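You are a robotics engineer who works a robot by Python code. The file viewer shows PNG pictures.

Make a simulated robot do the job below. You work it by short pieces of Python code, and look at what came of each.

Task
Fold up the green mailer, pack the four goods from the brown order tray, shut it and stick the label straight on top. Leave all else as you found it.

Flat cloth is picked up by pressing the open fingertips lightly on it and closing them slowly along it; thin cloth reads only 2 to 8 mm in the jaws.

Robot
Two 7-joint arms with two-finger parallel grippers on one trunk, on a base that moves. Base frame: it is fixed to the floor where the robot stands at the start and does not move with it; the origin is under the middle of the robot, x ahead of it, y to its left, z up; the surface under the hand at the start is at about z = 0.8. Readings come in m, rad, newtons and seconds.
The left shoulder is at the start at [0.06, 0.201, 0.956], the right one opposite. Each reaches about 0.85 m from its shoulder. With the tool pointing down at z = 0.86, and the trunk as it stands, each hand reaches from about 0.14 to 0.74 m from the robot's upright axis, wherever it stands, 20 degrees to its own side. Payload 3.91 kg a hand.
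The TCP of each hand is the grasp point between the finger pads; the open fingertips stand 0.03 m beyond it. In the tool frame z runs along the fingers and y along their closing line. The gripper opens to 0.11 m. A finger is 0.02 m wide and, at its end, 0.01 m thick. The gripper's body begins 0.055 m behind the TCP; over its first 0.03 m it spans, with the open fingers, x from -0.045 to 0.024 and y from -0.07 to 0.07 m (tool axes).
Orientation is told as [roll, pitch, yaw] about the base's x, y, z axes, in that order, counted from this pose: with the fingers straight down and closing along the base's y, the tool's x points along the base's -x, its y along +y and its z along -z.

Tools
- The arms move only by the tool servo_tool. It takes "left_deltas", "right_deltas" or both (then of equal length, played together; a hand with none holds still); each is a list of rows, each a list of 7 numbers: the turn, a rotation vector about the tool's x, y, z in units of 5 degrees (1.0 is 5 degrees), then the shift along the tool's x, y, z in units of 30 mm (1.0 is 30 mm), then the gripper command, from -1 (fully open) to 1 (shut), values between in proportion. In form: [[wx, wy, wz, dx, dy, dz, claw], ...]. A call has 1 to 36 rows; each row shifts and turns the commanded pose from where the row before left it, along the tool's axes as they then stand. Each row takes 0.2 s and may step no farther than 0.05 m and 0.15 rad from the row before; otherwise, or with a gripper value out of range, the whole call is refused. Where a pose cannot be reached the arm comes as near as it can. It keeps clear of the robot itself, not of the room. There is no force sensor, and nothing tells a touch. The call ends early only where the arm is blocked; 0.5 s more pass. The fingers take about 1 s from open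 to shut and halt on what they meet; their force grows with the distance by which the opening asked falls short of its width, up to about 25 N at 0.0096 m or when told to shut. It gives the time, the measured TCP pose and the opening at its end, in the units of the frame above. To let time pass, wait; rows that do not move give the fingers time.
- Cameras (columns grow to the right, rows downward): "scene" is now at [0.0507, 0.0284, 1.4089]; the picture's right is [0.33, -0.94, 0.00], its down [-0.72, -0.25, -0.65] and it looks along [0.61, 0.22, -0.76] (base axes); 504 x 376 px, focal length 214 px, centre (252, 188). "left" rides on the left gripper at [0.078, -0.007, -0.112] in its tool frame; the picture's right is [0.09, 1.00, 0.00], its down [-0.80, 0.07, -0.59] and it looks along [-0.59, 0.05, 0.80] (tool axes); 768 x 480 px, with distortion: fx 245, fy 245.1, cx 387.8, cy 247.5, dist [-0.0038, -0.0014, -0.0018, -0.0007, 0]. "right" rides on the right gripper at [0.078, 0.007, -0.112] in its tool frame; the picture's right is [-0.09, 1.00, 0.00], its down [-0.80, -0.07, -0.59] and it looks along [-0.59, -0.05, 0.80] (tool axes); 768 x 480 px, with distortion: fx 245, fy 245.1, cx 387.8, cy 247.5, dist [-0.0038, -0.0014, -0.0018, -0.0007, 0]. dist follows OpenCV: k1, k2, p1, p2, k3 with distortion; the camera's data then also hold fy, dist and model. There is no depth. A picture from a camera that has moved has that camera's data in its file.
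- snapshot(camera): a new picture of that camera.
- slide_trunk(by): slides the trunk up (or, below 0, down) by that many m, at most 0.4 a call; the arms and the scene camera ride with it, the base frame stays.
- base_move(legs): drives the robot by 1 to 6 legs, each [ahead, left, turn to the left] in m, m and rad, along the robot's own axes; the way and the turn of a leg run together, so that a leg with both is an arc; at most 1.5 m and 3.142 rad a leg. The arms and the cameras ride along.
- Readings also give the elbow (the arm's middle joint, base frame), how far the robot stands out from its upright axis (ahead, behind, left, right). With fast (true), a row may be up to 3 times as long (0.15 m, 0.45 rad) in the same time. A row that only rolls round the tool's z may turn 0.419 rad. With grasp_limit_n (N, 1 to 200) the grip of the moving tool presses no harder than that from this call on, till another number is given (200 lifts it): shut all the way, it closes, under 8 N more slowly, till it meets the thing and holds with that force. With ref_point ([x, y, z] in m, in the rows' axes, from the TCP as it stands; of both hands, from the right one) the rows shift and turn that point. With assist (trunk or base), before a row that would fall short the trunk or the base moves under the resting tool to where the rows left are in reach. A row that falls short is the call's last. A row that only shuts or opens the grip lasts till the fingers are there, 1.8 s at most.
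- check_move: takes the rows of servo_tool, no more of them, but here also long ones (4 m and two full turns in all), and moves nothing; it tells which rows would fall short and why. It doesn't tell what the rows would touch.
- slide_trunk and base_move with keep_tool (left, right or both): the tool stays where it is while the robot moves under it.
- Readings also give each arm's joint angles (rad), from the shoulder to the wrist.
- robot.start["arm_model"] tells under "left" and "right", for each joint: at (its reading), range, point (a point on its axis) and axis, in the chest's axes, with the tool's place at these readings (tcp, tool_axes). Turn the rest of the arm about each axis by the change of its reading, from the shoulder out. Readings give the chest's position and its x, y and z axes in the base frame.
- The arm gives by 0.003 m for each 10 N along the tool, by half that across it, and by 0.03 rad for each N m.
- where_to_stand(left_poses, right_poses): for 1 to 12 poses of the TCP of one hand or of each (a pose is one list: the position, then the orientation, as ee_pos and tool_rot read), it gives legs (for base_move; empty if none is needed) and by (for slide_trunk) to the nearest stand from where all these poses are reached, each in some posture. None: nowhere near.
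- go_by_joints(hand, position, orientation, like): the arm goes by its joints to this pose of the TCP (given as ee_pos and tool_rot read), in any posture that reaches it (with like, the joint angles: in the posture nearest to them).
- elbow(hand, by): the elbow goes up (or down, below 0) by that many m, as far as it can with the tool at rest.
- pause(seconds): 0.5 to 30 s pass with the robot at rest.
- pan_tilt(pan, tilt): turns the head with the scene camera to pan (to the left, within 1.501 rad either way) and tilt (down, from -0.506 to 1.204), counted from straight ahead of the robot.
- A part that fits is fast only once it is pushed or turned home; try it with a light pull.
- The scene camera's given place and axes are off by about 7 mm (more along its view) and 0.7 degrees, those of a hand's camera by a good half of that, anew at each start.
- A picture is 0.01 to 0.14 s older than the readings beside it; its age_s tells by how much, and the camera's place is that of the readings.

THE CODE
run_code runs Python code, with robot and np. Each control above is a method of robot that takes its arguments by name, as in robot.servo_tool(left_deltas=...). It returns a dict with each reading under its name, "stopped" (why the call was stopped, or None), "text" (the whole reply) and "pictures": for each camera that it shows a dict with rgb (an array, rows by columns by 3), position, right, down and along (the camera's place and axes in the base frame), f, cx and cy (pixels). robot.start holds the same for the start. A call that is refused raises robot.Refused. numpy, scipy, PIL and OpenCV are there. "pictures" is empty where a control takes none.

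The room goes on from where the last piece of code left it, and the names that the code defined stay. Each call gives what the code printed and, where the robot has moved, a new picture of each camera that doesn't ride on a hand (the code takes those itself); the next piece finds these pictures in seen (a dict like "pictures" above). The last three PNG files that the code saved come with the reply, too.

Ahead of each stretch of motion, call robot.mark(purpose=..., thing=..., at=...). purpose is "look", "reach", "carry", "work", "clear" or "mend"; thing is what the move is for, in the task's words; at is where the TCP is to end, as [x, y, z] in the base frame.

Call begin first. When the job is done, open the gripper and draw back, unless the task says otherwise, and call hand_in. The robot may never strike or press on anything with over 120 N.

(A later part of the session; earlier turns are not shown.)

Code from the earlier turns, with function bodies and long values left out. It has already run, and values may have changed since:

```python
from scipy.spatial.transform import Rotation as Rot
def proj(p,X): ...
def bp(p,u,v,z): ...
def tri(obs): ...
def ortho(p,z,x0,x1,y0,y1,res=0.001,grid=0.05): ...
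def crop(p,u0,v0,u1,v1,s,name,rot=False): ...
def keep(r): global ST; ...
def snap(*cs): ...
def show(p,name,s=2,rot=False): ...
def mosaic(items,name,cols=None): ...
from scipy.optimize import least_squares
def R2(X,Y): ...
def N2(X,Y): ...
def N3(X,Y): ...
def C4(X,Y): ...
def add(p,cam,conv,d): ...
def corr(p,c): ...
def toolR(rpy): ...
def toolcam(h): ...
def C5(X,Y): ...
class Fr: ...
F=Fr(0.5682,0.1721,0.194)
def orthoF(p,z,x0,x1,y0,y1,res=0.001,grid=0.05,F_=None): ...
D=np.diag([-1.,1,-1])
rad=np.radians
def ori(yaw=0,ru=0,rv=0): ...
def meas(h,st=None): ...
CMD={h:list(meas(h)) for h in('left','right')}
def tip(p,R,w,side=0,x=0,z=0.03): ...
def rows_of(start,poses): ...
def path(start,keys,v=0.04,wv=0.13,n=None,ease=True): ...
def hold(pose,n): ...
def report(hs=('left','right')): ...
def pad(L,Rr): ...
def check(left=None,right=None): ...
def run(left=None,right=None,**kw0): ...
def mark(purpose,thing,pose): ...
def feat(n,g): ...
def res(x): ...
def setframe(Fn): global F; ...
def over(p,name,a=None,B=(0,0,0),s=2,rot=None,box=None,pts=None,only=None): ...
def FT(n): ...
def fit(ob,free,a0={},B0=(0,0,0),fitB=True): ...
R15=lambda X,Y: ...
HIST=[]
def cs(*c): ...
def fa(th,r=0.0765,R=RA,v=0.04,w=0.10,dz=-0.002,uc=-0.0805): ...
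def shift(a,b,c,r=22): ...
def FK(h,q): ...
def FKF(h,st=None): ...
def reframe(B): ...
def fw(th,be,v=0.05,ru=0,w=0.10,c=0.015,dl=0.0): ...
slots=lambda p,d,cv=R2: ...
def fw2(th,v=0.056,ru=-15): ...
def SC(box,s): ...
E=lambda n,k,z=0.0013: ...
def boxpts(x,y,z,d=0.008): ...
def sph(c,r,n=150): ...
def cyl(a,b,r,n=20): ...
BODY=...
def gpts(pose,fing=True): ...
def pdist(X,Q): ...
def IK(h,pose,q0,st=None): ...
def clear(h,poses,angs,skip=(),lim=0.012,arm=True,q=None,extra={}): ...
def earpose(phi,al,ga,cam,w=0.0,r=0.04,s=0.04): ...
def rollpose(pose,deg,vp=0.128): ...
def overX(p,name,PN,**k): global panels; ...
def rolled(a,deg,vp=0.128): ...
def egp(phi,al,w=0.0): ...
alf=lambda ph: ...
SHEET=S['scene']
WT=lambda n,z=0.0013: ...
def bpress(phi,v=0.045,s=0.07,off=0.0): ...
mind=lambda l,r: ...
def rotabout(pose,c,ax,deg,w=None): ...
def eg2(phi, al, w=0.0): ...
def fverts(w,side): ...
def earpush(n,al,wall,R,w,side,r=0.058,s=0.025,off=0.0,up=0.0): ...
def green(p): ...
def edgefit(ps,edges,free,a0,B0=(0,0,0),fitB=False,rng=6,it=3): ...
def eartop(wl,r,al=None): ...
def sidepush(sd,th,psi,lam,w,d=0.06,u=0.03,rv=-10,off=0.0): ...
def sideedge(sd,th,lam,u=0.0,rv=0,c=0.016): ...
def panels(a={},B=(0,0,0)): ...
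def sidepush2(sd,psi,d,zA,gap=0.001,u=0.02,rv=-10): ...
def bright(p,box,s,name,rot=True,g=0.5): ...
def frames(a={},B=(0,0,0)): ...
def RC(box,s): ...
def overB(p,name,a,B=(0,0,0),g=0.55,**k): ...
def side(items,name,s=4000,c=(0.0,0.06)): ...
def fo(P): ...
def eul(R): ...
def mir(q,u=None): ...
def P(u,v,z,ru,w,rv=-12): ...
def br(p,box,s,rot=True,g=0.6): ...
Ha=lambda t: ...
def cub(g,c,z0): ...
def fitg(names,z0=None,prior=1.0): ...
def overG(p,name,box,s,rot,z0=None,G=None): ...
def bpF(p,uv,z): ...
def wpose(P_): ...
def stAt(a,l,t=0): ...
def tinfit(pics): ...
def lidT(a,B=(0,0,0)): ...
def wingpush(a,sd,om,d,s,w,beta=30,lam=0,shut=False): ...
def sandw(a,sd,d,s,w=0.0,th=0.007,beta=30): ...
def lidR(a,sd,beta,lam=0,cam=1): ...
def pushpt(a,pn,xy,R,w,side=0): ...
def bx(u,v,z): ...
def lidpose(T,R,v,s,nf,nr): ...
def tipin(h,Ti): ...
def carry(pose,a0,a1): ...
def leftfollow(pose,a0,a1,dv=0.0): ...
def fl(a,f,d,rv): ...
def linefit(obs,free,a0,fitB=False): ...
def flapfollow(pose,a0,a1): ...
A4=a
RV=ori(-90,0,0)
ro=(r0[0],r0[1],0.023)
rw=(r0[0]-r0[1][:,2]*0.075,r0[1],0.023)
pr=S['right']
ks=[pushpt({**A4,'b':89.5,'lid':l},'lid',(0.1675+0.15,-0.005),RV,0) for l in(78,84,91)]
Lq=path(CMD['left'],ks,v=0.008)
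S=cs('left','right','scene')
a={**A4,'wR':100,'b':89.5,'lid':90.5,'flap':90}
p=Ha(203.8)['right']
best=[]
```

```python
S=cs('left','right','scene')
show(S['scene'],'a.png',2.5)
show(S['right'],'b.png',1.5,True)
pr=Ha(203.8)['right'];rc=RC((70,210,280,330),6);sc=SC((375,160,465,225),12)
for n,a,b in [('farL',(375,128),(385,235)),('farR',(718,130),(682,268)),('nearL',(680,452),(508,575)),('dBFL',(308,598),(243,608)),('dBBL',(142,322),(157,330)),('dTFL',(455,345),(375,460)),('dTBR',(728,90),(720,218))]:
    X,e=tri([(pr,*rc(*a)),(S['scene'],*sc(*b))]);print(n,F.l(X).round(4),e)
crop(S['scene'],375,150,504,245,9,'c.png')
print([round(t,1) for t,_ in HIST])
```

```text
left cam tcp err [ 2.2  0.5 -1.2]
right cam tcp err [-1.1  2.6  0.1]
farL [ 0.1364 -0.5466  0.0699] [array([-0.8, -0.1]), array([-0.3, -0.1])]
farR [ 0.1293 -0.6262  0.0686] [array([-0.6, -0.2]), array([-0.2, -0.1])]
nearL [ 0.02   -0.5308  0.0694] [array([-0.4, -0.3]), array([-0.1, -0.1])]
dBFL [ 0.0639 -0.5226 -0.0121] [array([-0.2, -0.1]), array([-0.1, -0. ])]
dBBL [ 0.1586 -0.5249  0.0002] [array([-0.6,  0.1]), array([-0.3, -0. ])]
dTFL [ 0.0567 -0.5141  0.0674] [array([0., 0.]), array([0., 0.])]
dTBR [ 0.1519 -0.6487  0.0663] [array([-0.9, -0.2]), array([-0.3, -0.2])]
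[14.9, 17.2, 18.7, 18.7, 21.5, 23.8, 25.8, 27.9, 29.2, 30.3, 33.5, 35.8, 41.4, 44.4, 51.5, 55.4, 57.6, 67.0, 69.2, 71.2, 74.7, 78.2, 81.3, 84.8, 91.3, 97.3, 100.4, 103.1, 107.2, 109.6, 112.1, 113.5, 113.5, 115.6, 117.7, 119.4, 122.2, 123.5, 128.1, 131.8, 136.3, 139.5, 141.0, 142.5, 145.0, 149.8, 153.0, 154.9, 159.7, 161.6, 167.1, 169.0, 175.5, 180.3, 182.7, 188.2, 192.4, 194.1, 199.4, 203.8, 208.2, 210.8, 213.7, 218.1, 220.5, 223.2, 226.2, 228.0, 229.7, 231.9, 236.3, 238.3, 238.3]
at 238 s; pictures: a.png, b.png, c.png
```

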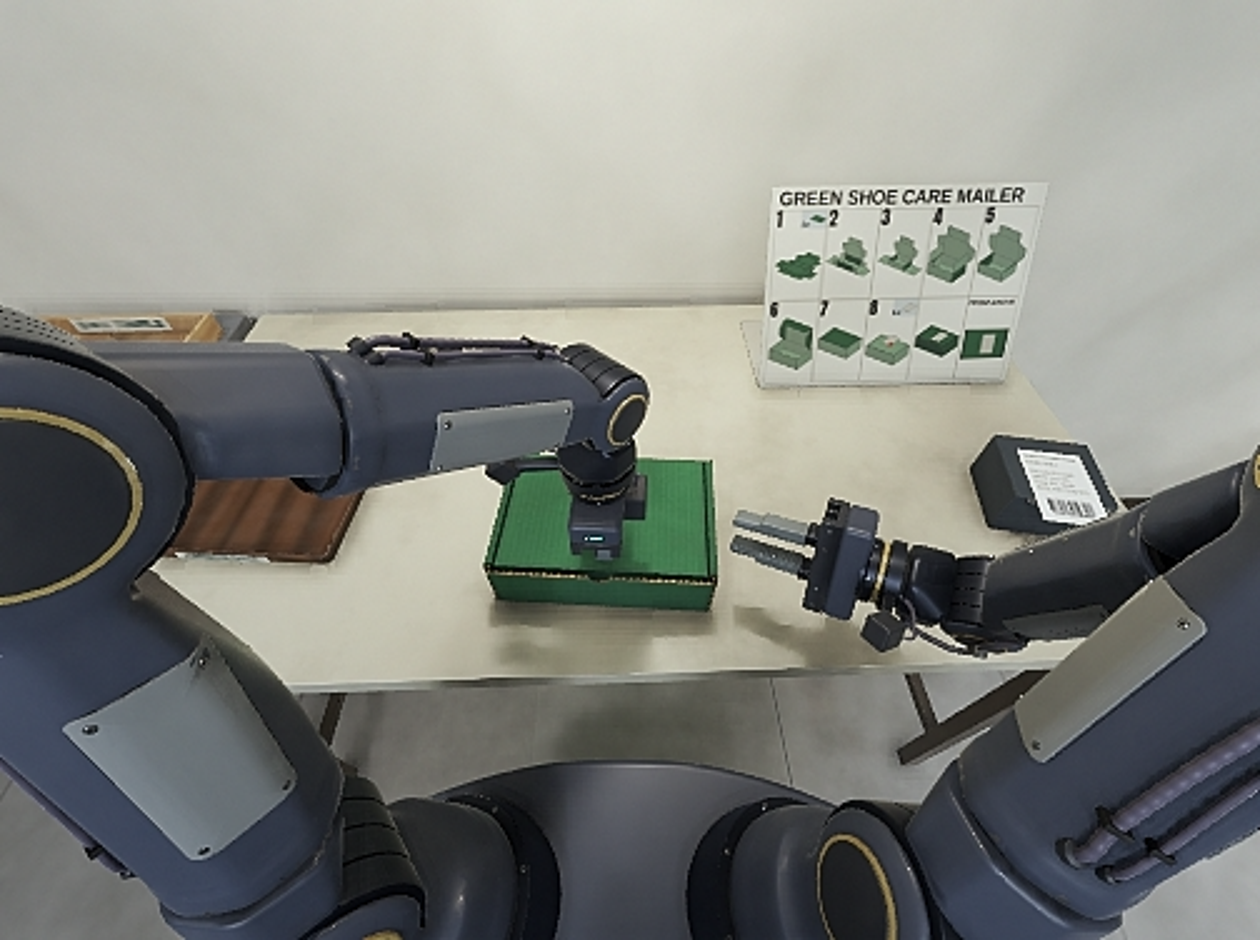

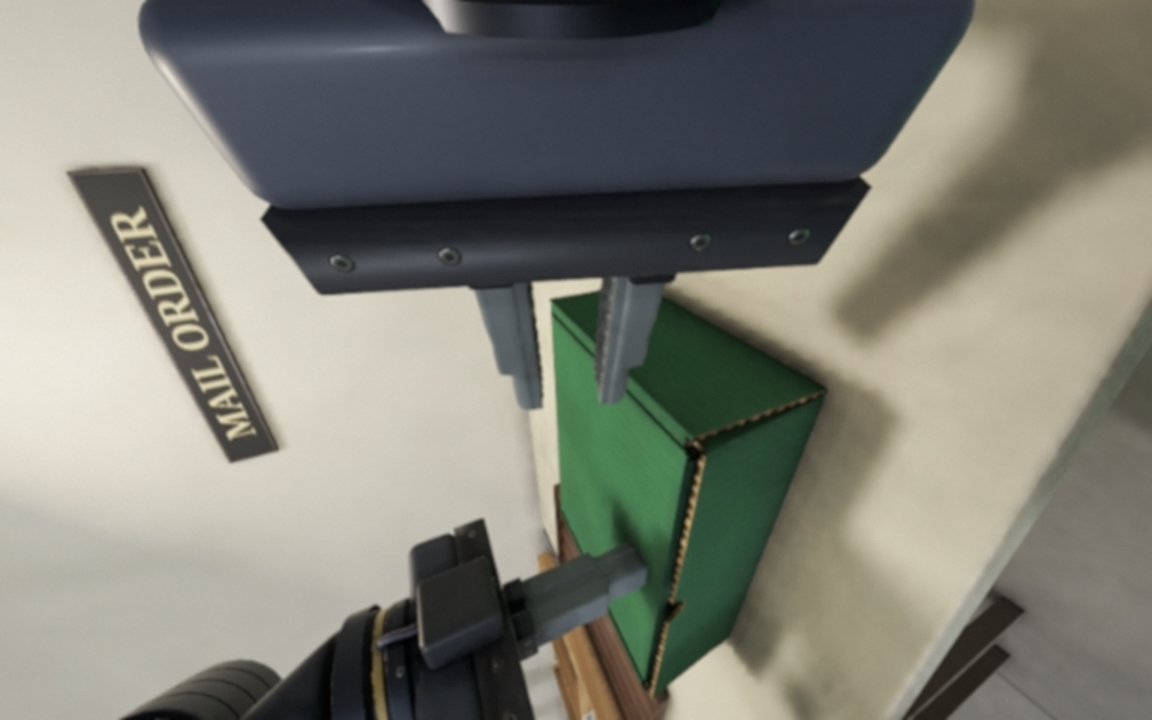

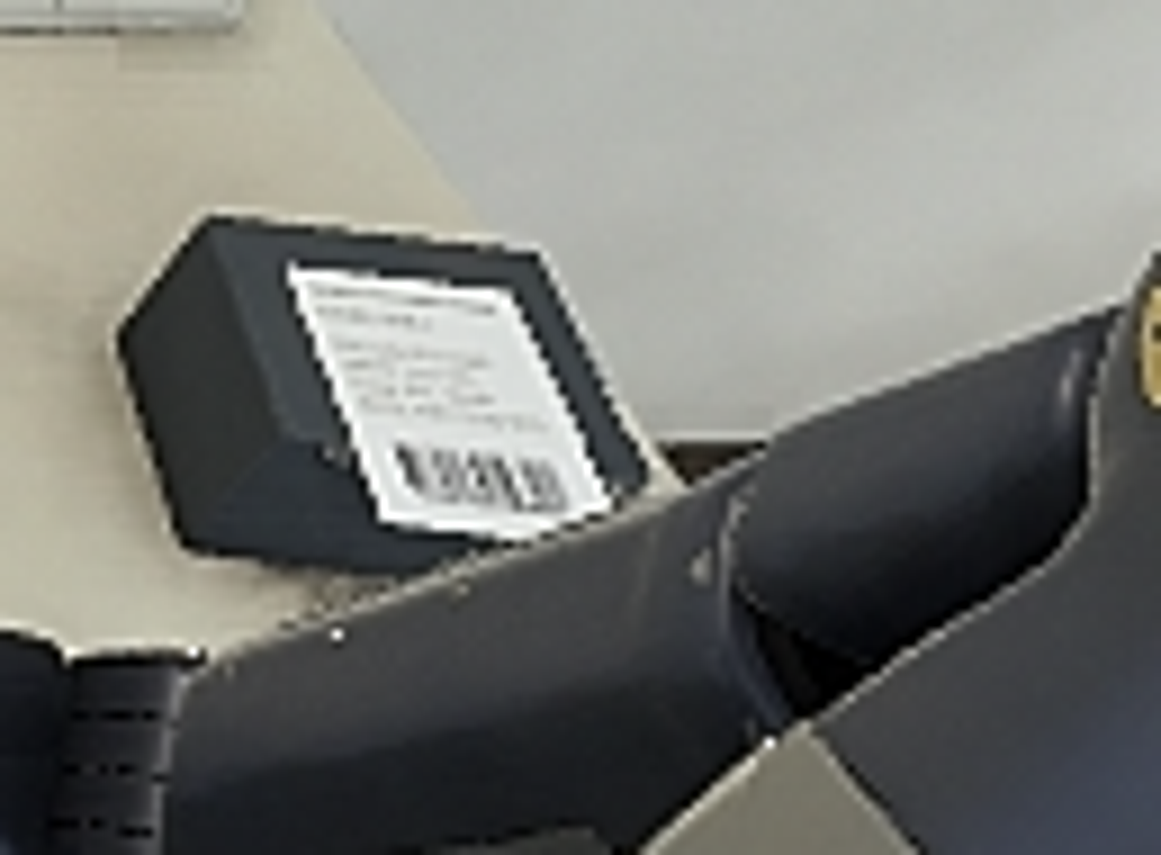

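```python
crop(S['scene'],340,112,420,160,14,'a.png')
# find stored pictures in which the sheet is biggest
shp=F.w(np.array([0.34,-0.50,0.08]))
out=[]
for t,o in HIST:
    for k,p in o.items():
        if k=='scene':continue
        uv=proj(p,shp);d=np.linalg.norm(p['position']-shp)
        if np.isfinite(uv).all() and 0<uv[0]<768 and 0<uv[1]<480: out.append((round(d,2),round(t,1),k,uv.round(0)))
for o in sorted(out,key=lambda x:x[0])[:15]:print(o)
crop(pr,70,210,280,330,6,'b.png',True)
```

```text
(np.float64(0.53), 81.3, 'right', array([ 91., 412.]))
(np.float64(0.56), 69.2, 'right', array([134., 354.]))
(np.float64(0.57), 84.8, 'right', array([149., 393.]))
(np.float64(0.57), 91.3, 'right', array([157., 389.]))
(np.float64(0.57), 97.3, 'right', array([161., 385.]))
(np.float64(0.57), 107.2, 'right', array([152., 396.]))
(np.float64(0.57), 109.6, 'right', array([152., 396.]))
(np.float64(0.57), 112.1, 'right', array([151., 395.]))
(np.float64(0.57), 113.5, 'right', array([147., 398.]))
(np.float64(0.57), 113.5, 'right', array([147., 398.]))
(np.float64(0.57), 159.7, 'right', array([298., 360.]))
(np.float64(0.57), 199.4, 'right', array([298., 360.]))
(np.float64(0.57), 203.8, 'right', array([297., 360.]))
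(np.float64(0.58), 141.0, 'right', array([157., 433.]))
(np.float64(0.58), 142.5, 'right', array([158., 433.]))
at 238 s; pictures: a.png, b.png
```

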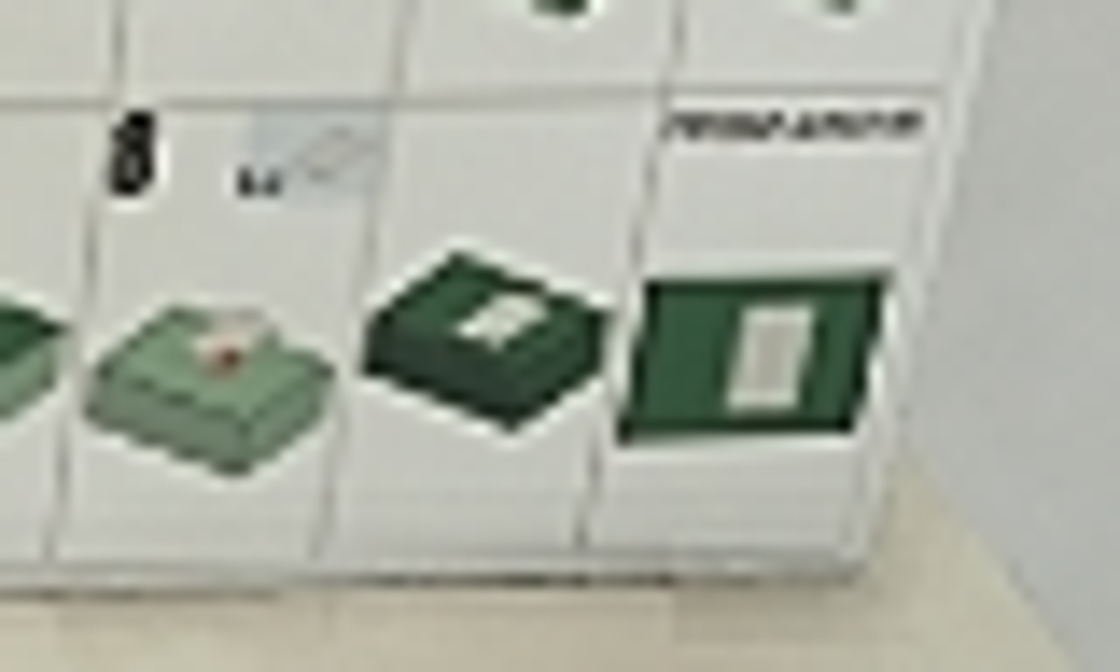

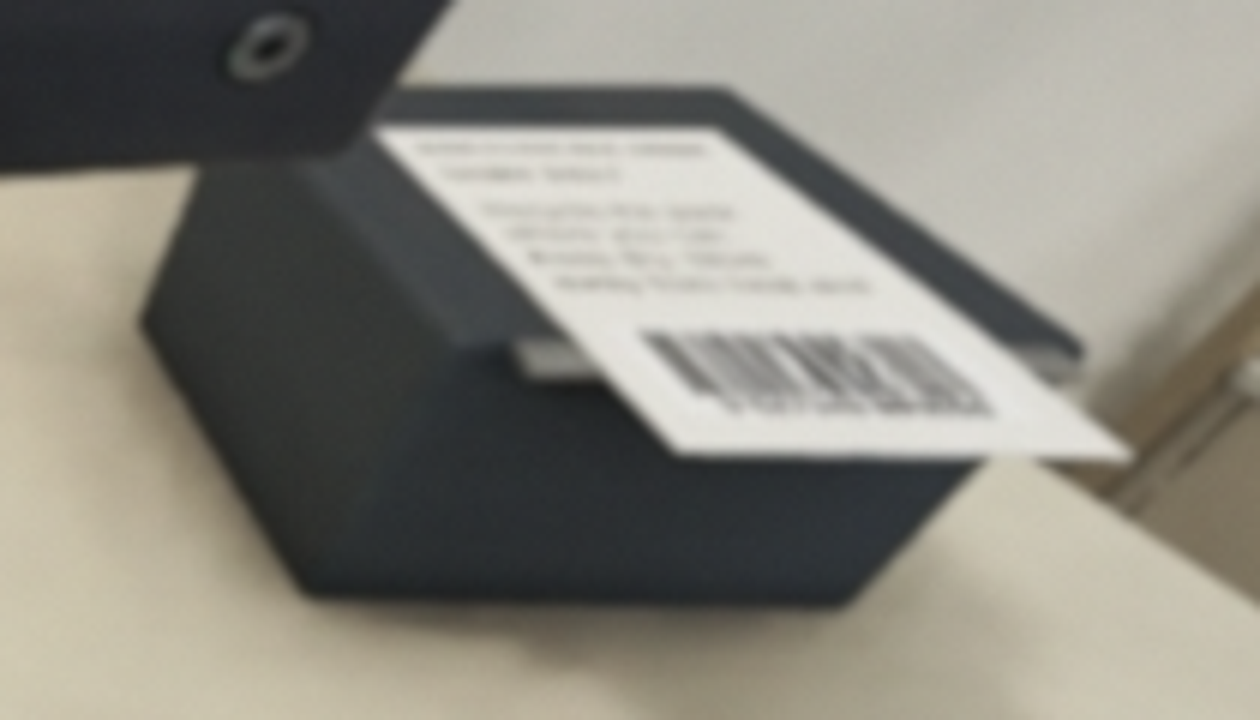

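```python
import cv2
box=(190,300,350,400)
crop(pr,*box,8,'a.png',True)
p2=Ha(81.3)['right'];crop(p2,0,340,200,480,6,'b.png',True)
H=cv2.getPerspectiveTransform(np.float32([(647,282),(891,270),(852,432),(615,445)]),np.float32([(.085,.1295),(.085,-.1295),(-.085,-.1295),(-.085,.1295)]))
print(cv2.perspectiveTransform(np.float32([[(742,306),(815,303),(797,410),(725,414)]]),H).round(4))
lab=F.w(np.array([0.07,-0.58,0.07]));out=[]
for t,o in HIST:
    for k,p in o.items():
        if k=='scene':continue
        uv=proj(p,lab);d=np.linalg.norm(p['position']-lab)
        if np.isfinite(uv).all() and 30<uv[0]<738 and 20<uv[1]<460: out.append((round(float(d),2),round(t,1),k,uv.round(0).tolist(),F.l(p['position']).round(2).tolist()))
for o in sorted(out,key=lambda x:x[0])[:25]:print(o)
```

```text
[[[ 0.0554  0.0226]
  [ 0.0548 -0.0555]
  [-0.0578 -0.0626]
  [-0.0579  0.0158]]]
(0.41, 159.7, 'right', [160.0, 282.0], [-0.16, -0.29, 0.24])
(0.41, 199.4, 'right', [159.0, 283.0], [-0.16, -0.29, 0.24])
(0.41, 203.8, 'right', [157.0, 283.0], [-0.16, -0.29, 0.24])
(0.41, 208.2, 'right', [368.0, 356.0], [0.16, -0.27, 0.32])
(0.53, 14.9, 'right', [244.0, 243.0], [-0.01, -0.06, 0.14])
(0.53, 17.2, 'right', [274.0, 242.0], [-0.01, -0.06, 0.14])
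(0.53, 18.7, 'right', [322.0, 239.0], [-0.01, -0.06, 0.14])
(0.53, 18.7, 'right', [322.0, 239.0], [-0.01, -0.06, 0.14])
(0.53, 21.5, 'right', [229.0, 244.0], [-0.01, -0.06, 0.14])
(0.56, 67.0, 'right', [118.0, 325.0], [-0.08, -0.05, 0.14])
(0.65, 199.4, 'left', [31.0, 270.0], [-0.13, 0.03, 0.15])
(0.65, 208.2, 'left', [45.0, 271.0], [-0.12, 0.04, 0.14])
(0.66, 44.4, 'left', [425.0, 413.0], [-0.12, 0.05, 0.17])
(0.67, 229.7, 'left', [411.0, 404.0], [-0.13, 0.04, 0.26])
(0.68, 41.4, 'left', [421.0, 377.0], [-0.12, 0.07, 0.18])
(0.68, 231.9, 'left', [427.0, 408.0], [-0.16, 0.04, 0.23])
(0.68, 238.3, 'left', [427.0, 455.0], [-0.07, 0.07, 0.22])
(0.68, 238.3, 'left', [427.0, 455.0], [-0.07, 0.07, 0.22])
(0.69, 228.0, 'left', [432.0, 400.0], [-0.13, 0.04, 0.3])
(0.69, 236.3, 'left', [422.0, 430.0], [-0.06, 0.07, 0.27])
(0.7, 226.2, 'left', [428.0, 386.0], [-0.09, 0.04, 0.36])
(0.71, 113.5, 'left', [272.0, 232.0], [-0.1, 0.11, 0.17])
(0.71, 113.5, 'left', [272.0, 232.0], [-0.1, 0.11, 0.17])
(0.71, 115.6, 'left', [395.0, 237.0], [-0.1, 0.11, 0.17])
(0.71, 117.7, 'left', [415.0, 237.0], [-0.1, 0.11, 0.17])
at 238 s; pictures: a.png, b.png
```

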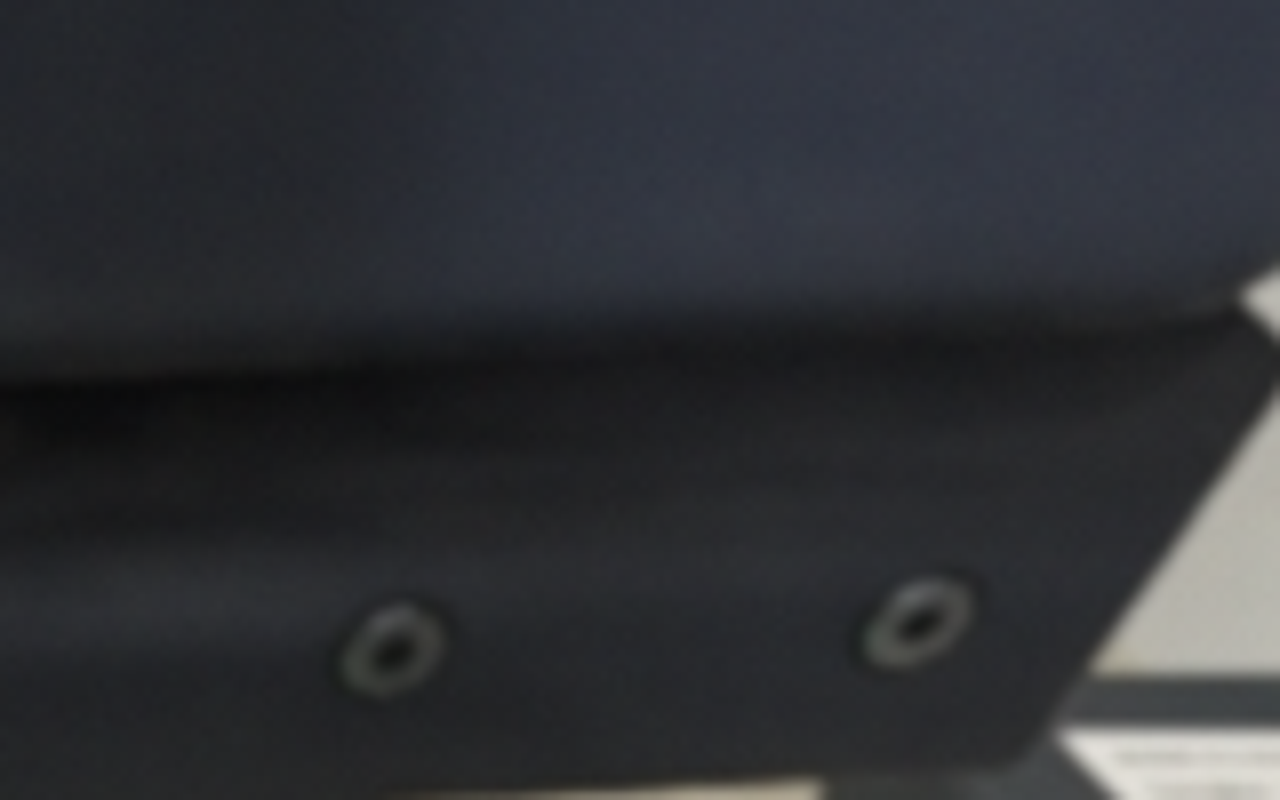

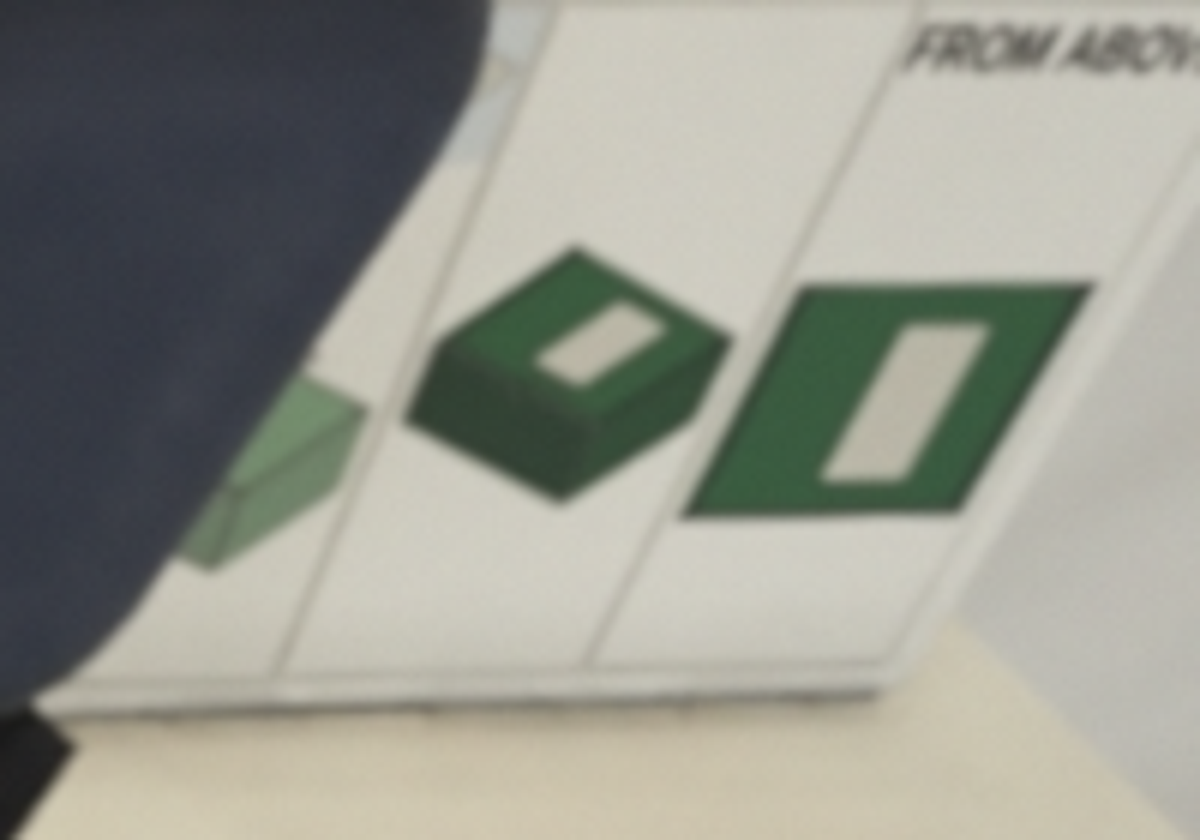

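```python
H=cv2.getPerspectiveTransform(np.float32([(802,287),(1097,284),(958,512),(680,520)]),np.float32([(.085,.1295),(.085,-.1295),(-.085,-.1295),(-.085,.1295)]))
print(cv2.perspectiveTransform(np.float32([[(906,324),(992,323),(903,481),(820,482)]]),H).round(4))
crop(Ha(18.7)['right'],272,199,372,279,10,'a.png',True)
crop(Ha(67.0)['right'],58,275,178,375,9,'b.png',True)
crop(Ha(229.7)['left'],361,364,461,444,10,'c.png',True)
```

```text
[[[ 0.0584  0.0209]
  [ 0.0583 -0.0557]
  [-0.0589 -0.059 ]
  [-0.058   0.0185]]]
at 238 s; pictures: a.png, b.png, c.png
```

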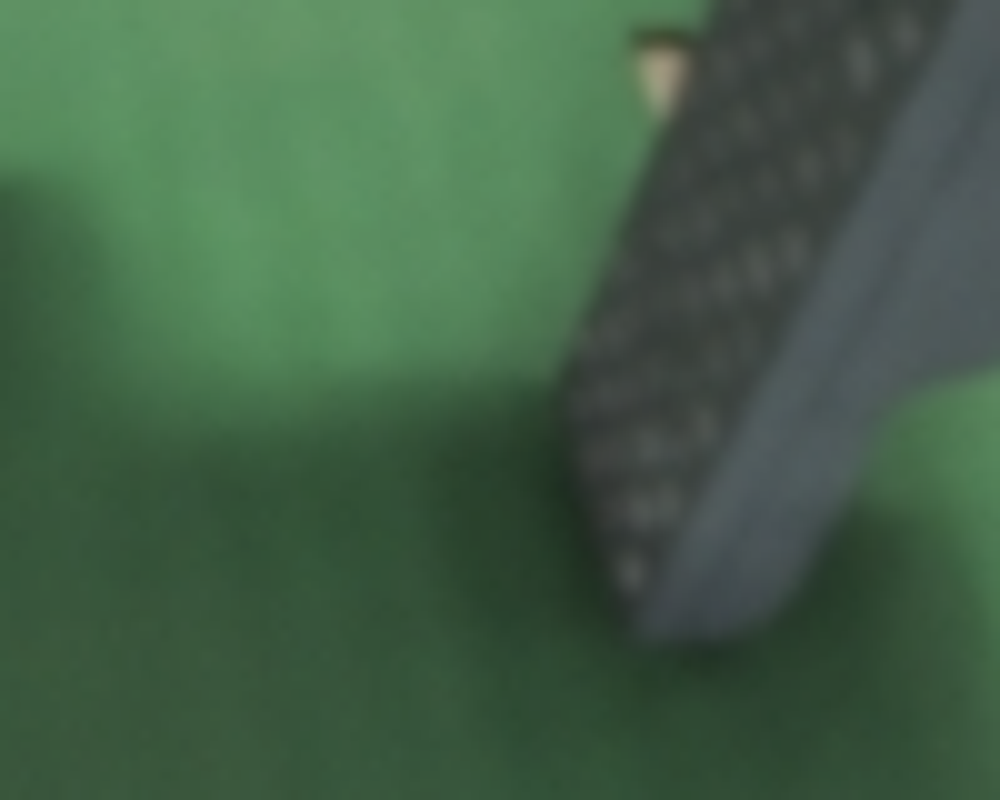

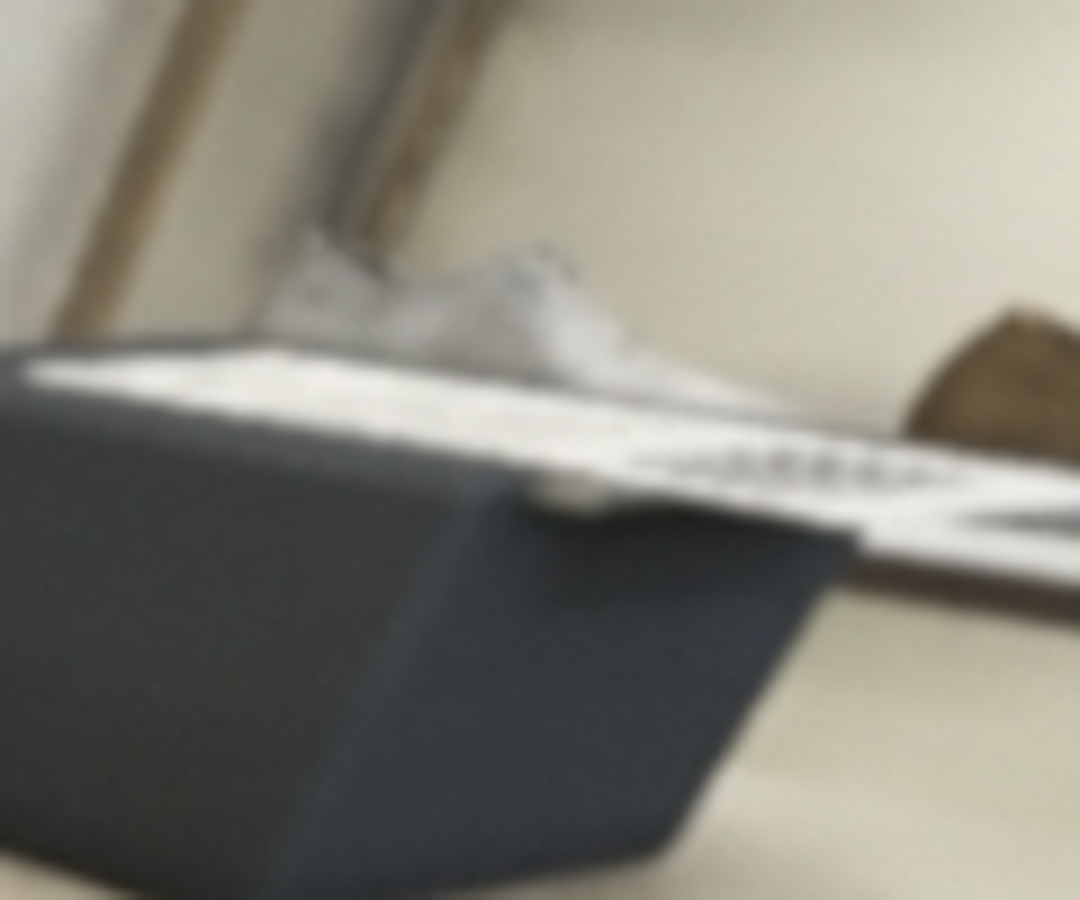

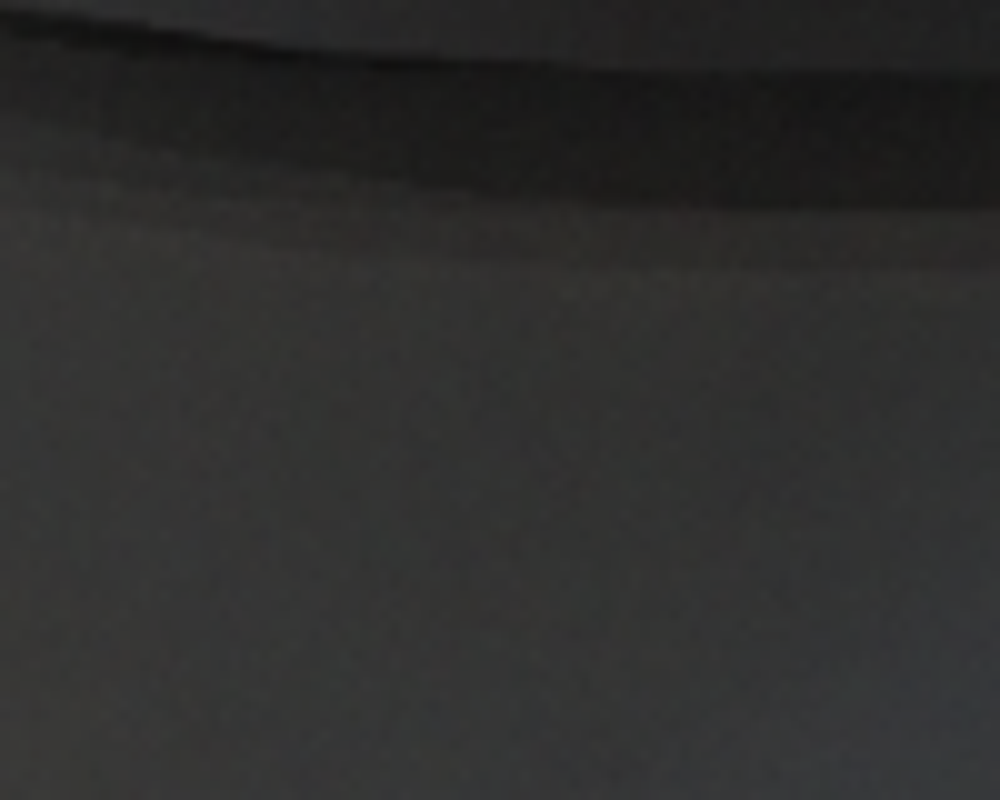

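```python
p67=Ha(67.0)['right'];r67=RC((58,275,178,375),9)
def labpts(x):
    cu,cv,z,yaw,L,W,d0,d1,dw=x
    Rz=Rot.from_euler('z',yaw).as_matrix();f=lambda a,b,zz:np.array([cu,cv,0])+Rz@[a,b,0]+[0,0,zz]
    return dict(farL=f(L/2,W/2,z),farR=f(L/2,-W/2,z),nearL=f(-L/2,W/2,z),nearR=f(-L/2,-W/2,z),
      BFL=f(d0,dw,0),BFR=f(d0,-dw,0),BBL=f(d1,dw,0),TFL=f(d0,dw,z-.001),TFR=f(d0,-dw,z-.001),TBR=f(d1,-dw,z-.001),TBL=f(d1,dw,z-.001))
OB=[(pr,rc,dict(farL=(375,128),farR=(718,130),nearL=(680,452),nearR=(1133,457),BFL=(308,598),BFR=(848,605),BBL=(142,322),TFL=(455,345),TFR=(1085,352),TBR=(728,90)),1),
    (S['scene'],sc,dict(farL=(385,235),farR=(682,268),nearL=(508,575),TBL=(280,170),TBR=(720,218),TFL=(375,460),BFL=(243,608),BBL=(157,330)),.7),
    (p67,r67,dict(farL=(22,372),farR=(270,350),nearL=(862,532),BFR=(660,856),TFL=(468,490)),1)]
def res(x,OB=OB):
    Q=labpts(x);return np.concatenate([(proj(p,F.w(Q[k]))-np.array(c(*uv)))*w for p,c,d,w in OB for k,uv in d.items()])
s=least_squares(res,[.075,-.58,.07,-.1,.12,.08,-.025,.08,.06],loss='soft_l1');xl=s.x;print(xl.round(4),np.degrees(xl[3]),np.abs(s.fun).mean());print(s.fun.reshape(-1,2).round(1).tolist())
for k,v in labpts(xl).items():print(k,v.round(4))
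print(ST['chest position'],F.l(np.array(ST['chest position'])))
print(robot.start['arm_model']['right']['range'])
print({k:(v.min(0).round(3),v.max(0).round(3)) for k,v in BODY.items()})
print(CMD['right'][1].round(2))
```

```text
[ 0.0703 -0.5717  0.0725 -0.124   0.1143  0.0751 -0.0231  0.0823  0.0578] -7.103701025739196 0.49955091630809795
[[-0.1, -0.2], [0.8, -0.5], [-0.2, 0.6], [-0.1, -0.1], [0.3, 0.6], [0.6, -0.5], [-0.1, 0.1], [-0.6, 1.6], [-0.8, 0.9], [-0.6, 0.5], [-0.6, 0.3], [-1.1, 0.4], [-0.3, -0.2], [-0.4, -0.1], [-0.8, 0.1], [0.1, -0.2], [-0.4, 0.1], [-0.3, -0.1], [1.6, -1.1], [-0.7, -1.8], [-0.0, -0.6], [0.1, -0.8], [-0.4, -0.6]]
farL [ 0.1316 -0.5415  0.0725]
farR [ 0.1223 -0.616   0.0725]
nearL [ 0.0182 -0.5273  0.0725]
nearR [ 0.0089 -0.6019  0.0725]
BFL [ 0.0545 -0.5114  0.    ]
BFR [ 0.0402 -0.6262  0.    ]
BBL [ 0.1591 -0.5245  0.    ]
TFL [ 0.0545 -0.5114  0.0715]
TFR [ 0.0402 -0.6262  0.0715]
TBR [ 0.1448 -0.6392  0.0715]
TBL [ 0.1591 -0.5245  0.0715]
[0.1013, 0.0779, 0.955] [-0.42526336 -0.04553529  0.1553    ]
[[-2.25147, 2.25147], [-1.46608, 2.05949], [-2.56563, 2.56563], [0.03491, 2.6529], [-2.86234, 2.86234], [-2.00713, 2.00713], [-3.00197, 3.00197]]
{'rail': (array([-0.045, -0.07 , -0.11 ]), array([ 0.024,  0.07 , -0.055])), 'house': (array([-0.032, -0.064, -0.13 ]), array([ 0.032,  0.064, -0.085])), 'wrist': (array([-0.06 , -0.06 , -0.265]), array([ 0.06 ,  0.059, -0.13 ])), 'cam': (array([ 0.035, -0.022, -0.161]), array([ 0.109,  0.022, -0.1  ]))}
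[[-0.87  0.33  0.38]
 [ 0.4   0.02  0.91]
 [ 0.29  0.95 -0.15]]
at 238 s; pictures: none, as the robot has not moved
```

```python
def Rh(yaw,pitch,roll=0):
    B0=np.array([[0,0,1],[1,0,0],[0,1,0.]]) # columns: x=+v, y=+z, z=+u
    return (Rot.from_euler('z',rad(yaw))*Rot.from_euler('y',rad(pitch))*Rot.from_euler('x',rad(roll))).as_matrix()@B0
LQ=labpts(xl);nm=(LQ['nearL']+LQ['nearR'])/2;ly=np.degrees(xl[3]);ld=np.array([np.cos(xl[3]),np.sin(xl[3]),0])
Rg=Rh(ly,8)
g=tip(nm+ld*0.02,Rg,0.0);pre=(g[0]-ld*0.06,Rg,0.03)
Rp=Rh(0,10);pl=tip([-0.0365,-0.019,0.087+0.0165],Rp,0);ret=(pl[0]+[-0.06,0,0.01],Rp,0.01)
lp=tip([0.047,-0.019,0.087],ori(0,-15,-20),0);ln=tip([-0.047,-0.019,0.087],ori(0,-15,-20),0)
def wp(pose):
    R=F.R@pose[1];return [float(a) for a in np.r_[F.w(pose[0]),Rot.from_matrix(R@D.T).as_euler('xyz')]]
print(wp(CMD['right']),ST['right_ee_pos'] if 'right_ee_pos' in ST else list(ST.keys()),ST.get('right_tool_rot'))
r=robot.where_to_stand(left_poses=[wp(lp),wp(ln)],right_poses=[wp(pre),wp(g),wp(pl),wp(ret)]);print(r['text'])
for a,l in [(-.15,-.05),(-.2,0),(-.2,-.05),(-.2,-.1),(-.25,-.05),(-.25,-.1),(-.25,0)]:
    st=stAt(a,l);q=np.array(ST['right_joint angles']);print('stand',a,l)
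    for n,p in [('pre',pre),('g',g),('pl',pl),('ret',ret)]:
        q,e,pts=IK('right',p,q,st);print('  ',n,q.round(2),round(e,1),'elbow',pts[3].round(2),'wrist',pts[5].round(2))
    q=np.array(ST['left_joint angles'])
    for n,p in [('lp',lp),('ln',ln)]:
        q,e,pts=IK('left',p,q,st);print('  ',n,q.round(2),round(e,1),'elbow',pts[3].round(2))
AC={**A4,'wR':110,'b':89.5,'lid':90.5,'flap':90}
for k,v in panels(AC).items():print(k,v.min(0).round(3),v.max(0).round(3))
```

```text
[0.47692441291756266, -0.0061510658975852395, 0.9284295994946021, 1.416476600430026, 0.2956695861330272, -0.3234966036549002] [0.4769, -0.0063, 0.929] [1.416, 0.295, -0.332]
legs: []
by: 0.0
stand -0.15 -0.05
   pre [ 0.3   0.6  -0.62  2.04  2.48  1.21 -1.29] 0.0 elbow [-0.32 -0.44  0.4 ] wrist [-0.26 -0.53  0.11]
   g [ 0.32  0.66 -0.51  1.85  2.53  1.06 -1.27] 0.0 elbow [-0.3  -0.45  0.38] wrist [-0.2  -0.54  0.11]
   pl [ 0.18  1.74  1.12  1.93  2.86  1.86 -3.  ] 56.0 elbow [-0.18 -0.32  0.08] wrist [-0.27 -0.03  0.08]
   ret [ 0.13  1.74  1.1   2.09  2.86  2.01 -3.  ] 59.7 elbow [-0.17 -0.31  0.09] wrist [-0.33 -0.04  0.09]
   lp [-0.5   0.77 -0.41  1.31  0.2   0.79  0.07] 0.0 elbow [-0.32  0.09  0.42]
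   ln [-0.62  0.54 -0.43  1.71  0.1   0.62  0.15] 0.0 elbow [-0.38  0.11  0.46]
stand -0.2 0
   pre [ 0.37  0.68 -0.57  1.77  2.43  1.08 -1.16] 0.0 elbow [-0.35 -0.41  0.38] wrist [-0.26 -0.53  0.11]
   g [ 0.39  0.76 -0.48  1.57  2.45  0.93 -1.13] 0.0 elbow [-0.34 -0.41  0.36] wrist [-0.2  -0.54  0.11]
   pl [-1.53  1.87 -1.5   1.92  2.86  0.34  0.21] 0.0 elbow [-0.56  0.08  0.17] wrist [-0.27 -0.02  0.14]
   ret [-1.73  1.82 -1.45  2.08  2.86  0.31  0.18] 0.0 elbow [-0.62  0.08  0.19] wrist [-0.33 -0.02  0.15]
   lp [-0.48  0.96 -0.35  0.99  0.15  0.92  0.18] 0.0 elbow [-0.33  0.11  0.38]
   ln [-0.6   0.71 -0.36  1.46  0.08  0.7   0.25] 0.0 elbow [-0.39  0.13  0.44]
stand -0.2 -0.05
   pre [ 0.26  0.66 -0.57  1.9   2.55  1.1  -1.27] 0.0 elbow [-0.35 -0.44  0.39] wrist [-0.26 -0.53  0.11]
   g [ 0.29  0.73 -0.48  1.7   2.58  0.95 -1.25] 0.0 elbow [-0.33 -0.44  0.37] wrist [-0.2  -0.54  0.11]
   pl [ 0.2   1.73  1.15  1.79  2.86  1.69 -3.  ] 56.4 elbow [-0.23 -0.33  0.08] wrist [-0.27 -0.02  0.08]
   ret [ 0.15  1.73  1.13  1.95  2.86  1.89 -3.  ] 59.5 elbow [-0.22 -0.32  0.09] wrist [-0.33 -0.03  0.09]
   lp [-0.41  0.9  -0.35  1.05  0.17  0.91  0.08] 0.0 elbow [-0.33  0.08  0.39]
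   ln [-0.51  0.65 -0.35  1.51  0.09  0.7   0.14] 0.0 elbow [-0.4   0.1   0.44]
stand -0.2 -0.1
   pre [ 0.13  0.66 -0.59  2.01  2.69  1.13 -1.37] 0.0 elbow [-0.34 -0.46  0.4 ] wrist [-0.26 -0.53  0.11]
   g [ 0.17  0.73 -0.5   1.81  2.72  0.98 -1.35] 0.0 elbow [-0.33 -0.47  0.38] wrist [-0.2  -0.54  0.11]
   pl [ 0.06  1.79  1.2   1.65  2.86  1.7  -3.  ] 57.0 elbow [-0.22 -0.33  0.08] wrist [-0.27 -0.02  0.08]
   ret [ 0.01  1.8   1.18  1.8   2.86  1.9  -3.  ] 60.6 elbow [-0.22 -0.32  0.08] wrist [-0.33 -0.02  0.09]
   lp [-0.32  0.85 -0.35  1.09  0.19  0.91 -0.02] 0.0 elbow [-0.33  0.06  0.39]
   ln [-0.41  0.59 -0.34  1.54  0.11  0.71  0.02] 0.0 elbow [-0.4   0.08  0.45]
stand -0.25 -0.05
   pre [ 0.23  0.73 -0.55  1.75  2.6   0.99 -1.24] 0.0 elbow [-0.38 -0.43  0.37] wrist [-0.26 -0.53  0.11]
   g [ 0.27  0.82 -0.46  1.52  2.61  0.84 -1.22] 0.0 elbow [-0.36 -0.44  0.35] wrist [-0.2  -0.54  0.11]
   pl [-1.43  1.81 -1.48  1.64  2.86  0.15  0.16] 0.0 elbow [-0.57  0.03  0.19] wrist [-0.27 -0.02  0.14]
   ret [-1.61  1.79 -1.44  1.82  2.86  0.15  0.15] 0.0 elbow [-0.63  0.03  0.2 ] wrist [-0.33 -0.02  0.15]
   lp [-0.3   1.07 -0.27  0.7   0.11  1.07  0.11] 0.0 elbow [-0.34  0.08  0.34]
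   ln [-0.4   0.76 -0.26  1.29  0.05  0.8   0.15] 0.0 elbow [-0.41  0.1   0.42]
stand -0.25 -0.1
   pre [ 0.11  0.72 -0.55  1.86  2.74  1.02 -1.35] 0.0 elbow [-0.38 -0.46  0.38] wrist [-0.26 -0.53  0.11]
   g [ 0.16  0.8  -0.47  1.63  2.75  0.87 -1.33] 0.0 elbow [-0.36 -0.46  0.36] wrist [-0.2  -0.54  0.11]
   pl [-1.44  1.79 -1.43  1.5   2.86 -0.01  0.14] 0.0 elbow [-0.58 -0.02  0.2 ] wrist [-0.27 -0.02  0.14]
   ret [-1.62  1.76 -1.39  1.67  2.86 -0.02  0.14] 0.0 elbow [-0.64 -0.02  0.21] wrist [-0.33 -0.02  0.15]
   lp [-0.23  1.02 -0.27  0.75  0.14  1.07  0.02] 0.0 elbow [-0.34  0.06  0.35]
   ln [-0.31  0.71 -0.26  1.32  0.08  0.81  0.04] 0.0 elbow [-0.41  0.08  0.42]
stand -0.25 0
   pre [ 0.34  0.75 -0.54  1.62  2.48  0.98 -1.13] 0.0 elbow [-0.38 -0.4   0.36] wrist [-0.26 -0.53  0.11]
   g [ 0.37  0.84 -0.45  1.39  2.47  0.82 -1.08] 0.0 elbow [-0.37 -0.41  0.33] wrist [-0.2  -0.54  0.11]
   pl [-1.39  1.85 -1.54  1.76  2.86  0.32  0.19] 0.0 elbow [-0.56  0.08  0.18] wrist [-0.27 -0.02  0.14]
   ret [-1.57  1.82 -1.49  1.94  2.86  0.32  0.17] 0.0 elbow [-0.62  0.08  0.19] wrist [-0.33 -0.02  0.15]
   lp [-0.36  1.14 -0.26  0.62  0.08  1.09  0.21] 0.0 elbow [-0.34  0.1   0.33]
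   ln [-0.48  0.82 -0.26  1.24  0.02  0.8   0.26] 0.0 elbow [-0.41  0.13  0.41]
base [-0.084 -0.128  0.001] [0.084 0.128 0.001]
f [-0.09  -0.124  0.001] [-0.084  0.124  0.084]
b [ 0.084 -0.124  0.001] [0.084 0.124 0.085]
lid [-0.081 -0.117  0.085] [0.084 0.117 0.085]
flap [-0.081 -0.113  0.012] [-0.081  0.113  0.085]
efL [-0.09   0.124  0.005] [-0.005  0.125  0.082]
ebL [0.004 0.124 0.005] [0.084 0.125 0.082]
sL [-0.085  0.128  0.001] [0.085 0.128 0.085]
iL [-0.08   0.121  0.005] [0.08  0.121 0.085]
wL [-0.07   0.117  0.012] [0.083 0.117 0.085]
efR [-0.09  -0.125  0.005] [-0.005 -0.124  0.082]
ebR [ 0.004 -0.125  0.005] [ 0.084 -0.124  0.082]
sR [-0.085 -0.128  0.001] [ 0.085 -0.128  0.085]
iR [-0.08  -0.121  0.005] [ 0.08  -0.121  0.085]
wR [-0.07  -0.117  0.017] [ 0.083 -0.092  0.085]
pL [-0.08   0.121  0.085] [0.08  0.128 0.085]
pR [-0.08  -0.128  0.085] [ 0.08  -0.121  0.085]
at 238 s; pictures: scene
```

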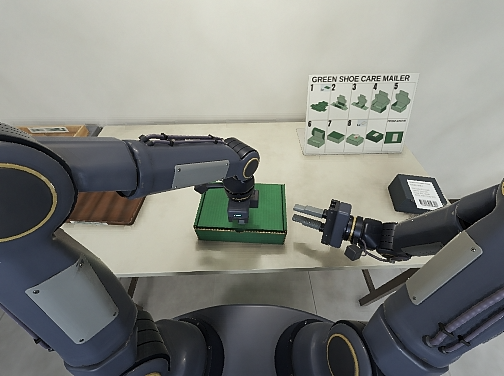

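```python
def Rl(lyaw,pitch,psi,flip=False):
    "pad plane pitched about the label's short axis, hand yawed by psi in this plane"
    R=(Rot.from_euler('z',rad(lyaw))*Rot.from_euler('y',rad(pitch))*Rot.from_euler('z',rad(psi))).as_matrix()@Rh(0,0)
    return R@np.diag([-1,-1,1.]) if flip else R
def dF(a,l):
    h=ST['robot x, y, heading'][2];return F.R.T@np.array([a*np.cos(h)-l*np.sin(h),a*np.sin(h)+l*np.cos(h),0])
def seq(psi,flip=False):
    Rg=Rl(ly,8,psi,flip);g=tip(nm+ld*0.02,Rg,0.0);pre=(g[0]-Rg[:,2]*0.06,Rg,0.0)
    up=(g[0]+[-0.02,0.0,0.05],Rg,0)
    Rp=Rl(0,10,psi,flip);pl=tip([-0.0365,-0.019,0.087+0.0165],Rp,0);ab=(pl[0]+[0,0,0.04],Rp,0);ret=(pl[0]+[-0.06,0,0.01],Rp,0.0)
    return [pre,g,up,ab,pl,ret]
for psi,flip in [(0,False),(15,False),(0,True),(15,True)]:
  for a,l in [(-.15,0),(-.22,0),(-.22,.08),(-.28,0)]:
    d=dF(a,l);K=[(p[0]-d,p[1],p[2]) for p in seq(psi,flip)]
    try: t=robot.check_move(right_deltas=rows_of(CMD['right'],K))['text']
    except robot.Refused as e: t=str(e)
    print(psi,flip,a,l,t[:400])
```

```text
0 False -0.15 0 right hand would fall short: row 4, 5, 6 (row 4: the arm would meet the other arm; short by 0.083 m and 0.017 rad; the last pose is in reach with the trunk moved by 0.05 m; with assist the robot looks for a place from which the rows are in reach)
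0 False -0.22 0 right hand would fall short: row 4, 5, 6 (row 4: the arm would meet the other arm; short by 0.086 m and 0.035 rad; the last pose is in reach with the trunk moved by 0.15 m; with assist the robot looks for a place from which the rows are in reach)
0 False -0.22 0.08 right hand would fall short: row 4 (row 4: the arm would meet the other arm; short by 0.005 m and 0.0 rad; another posture of the arm reaches the last pose; with assist the robot looks for a place from which the rows are in reach)
0 False -0.28 0 right hand would fall short: row 4, 5, 6 (row 4: the arm would meet the other arm; short by 0.059 m and 0.017 rad; the last pose is in reach with the trunk moved by 0.15 m; with assist the robot looks for a place from which the rows are in reach)
15 False -0.15 0 right hand would fall short: row 4, 5, 6 (row 4: the arm would meet the other arm; short by 0.031 m and 0.0 rad; the last pose is in reach with the trunk moved by 0.05 m; with assist the robot looks for a place from which the rows are in reach)
15 False -0.22 0 right hand would fall short: row 4, 5, 6 (row 4: the arm would meet the other arm; short by 0.022 m and 0.0 rad; the last pose is in reach with the trunk moved by 0.05 m; with assist the robot looks for a place from which the rows are in reach)
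15 False -0.22 0.08 every row is in reach
15 False -0.28 0 right hand would fall short: row 6 (row 6: the arm would meet the other arm; short by 0.025 m and 0.0 rad; the last pose is in reach with the trunk moved by 0.05 m; with assist the robot looks for a place from which the rows are in reach)
0 True -0.15 0 right hand would fall short: row 4, 5, 6 (row 4: joint 5 at its end (1 is at the shoulder); short by 0.311 m and 0.07 rad; the last pose is in reach with the trunk moved by 0.05 m; with assist the robot looks for a place from which the rows are in reach)
0 True -0.22 0 right hand would fall short: row 4, 5, 6 (row 4: joint 5 at its end (1 is at the shoulder); short by 0.329 m and 0.07 rad; the last pose is in reach with the trunk moved by 0.15 m; with assist the robot looks for a place from which the rows are in reach)
0 True -0.22 0.08 right hand would fall short: row 4, 5, 6 (row 4: joint 5 at its end (1 is at the shoulder); short by 0.224 m and 0.052 rad; another posture of the arm reaches the last pose; with assist the robot looks for a place from which the rows are in reach)
0 True -0.28 0 right hand would fall short: row 4, 5, 6 (row 4: joint 5 at its end (1 is at the shoulder); short by 0.337 m and 0.07 rad; the last pose is in reach with the trunk moved by 0.15 m; with assist the robot looks for a place from which the rows are in reach)
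15 True -0.15 0 right hand would fall short: row 4, 5, 6 (row 4: joint 5 at its end (1 is at the shoulder); short by 0.141 m and 0.017 rad; the last pose is in reach with the trunk moved by 0.05 m; with assist the robot looks for a place from which the rows are in reach)
15 True -0.22 0 right hand would fall short: row 4, 5, 6 (row 4: the arm would meet the other arm; short by 0.133 m and 0.017 rad; the last pose is in reach with the trunk moved by 0.05 m; with assist the robot looks for a place from which the rows are in reach)
15 True -0.22 0.08 right hand would fall short: row 4, 5, 6 (row 4: the arm would meet the other arm; short by 0.017 m and 0.0 rad; another posture of the arm reaches the last pose; with assist the robot looks for a place from which the rows are in reach)
15 True -0.28 0 right hand would fall short: row 4, 5, 6 (row 4: the arm would meet the other arm; short by 0.135 m and 0.017 rad; the last pose is in reach with the trunk moved by 0.05 m; with assist the robot looks for a place from which the rows are in reach)
at 238 s; pictures: scene
```

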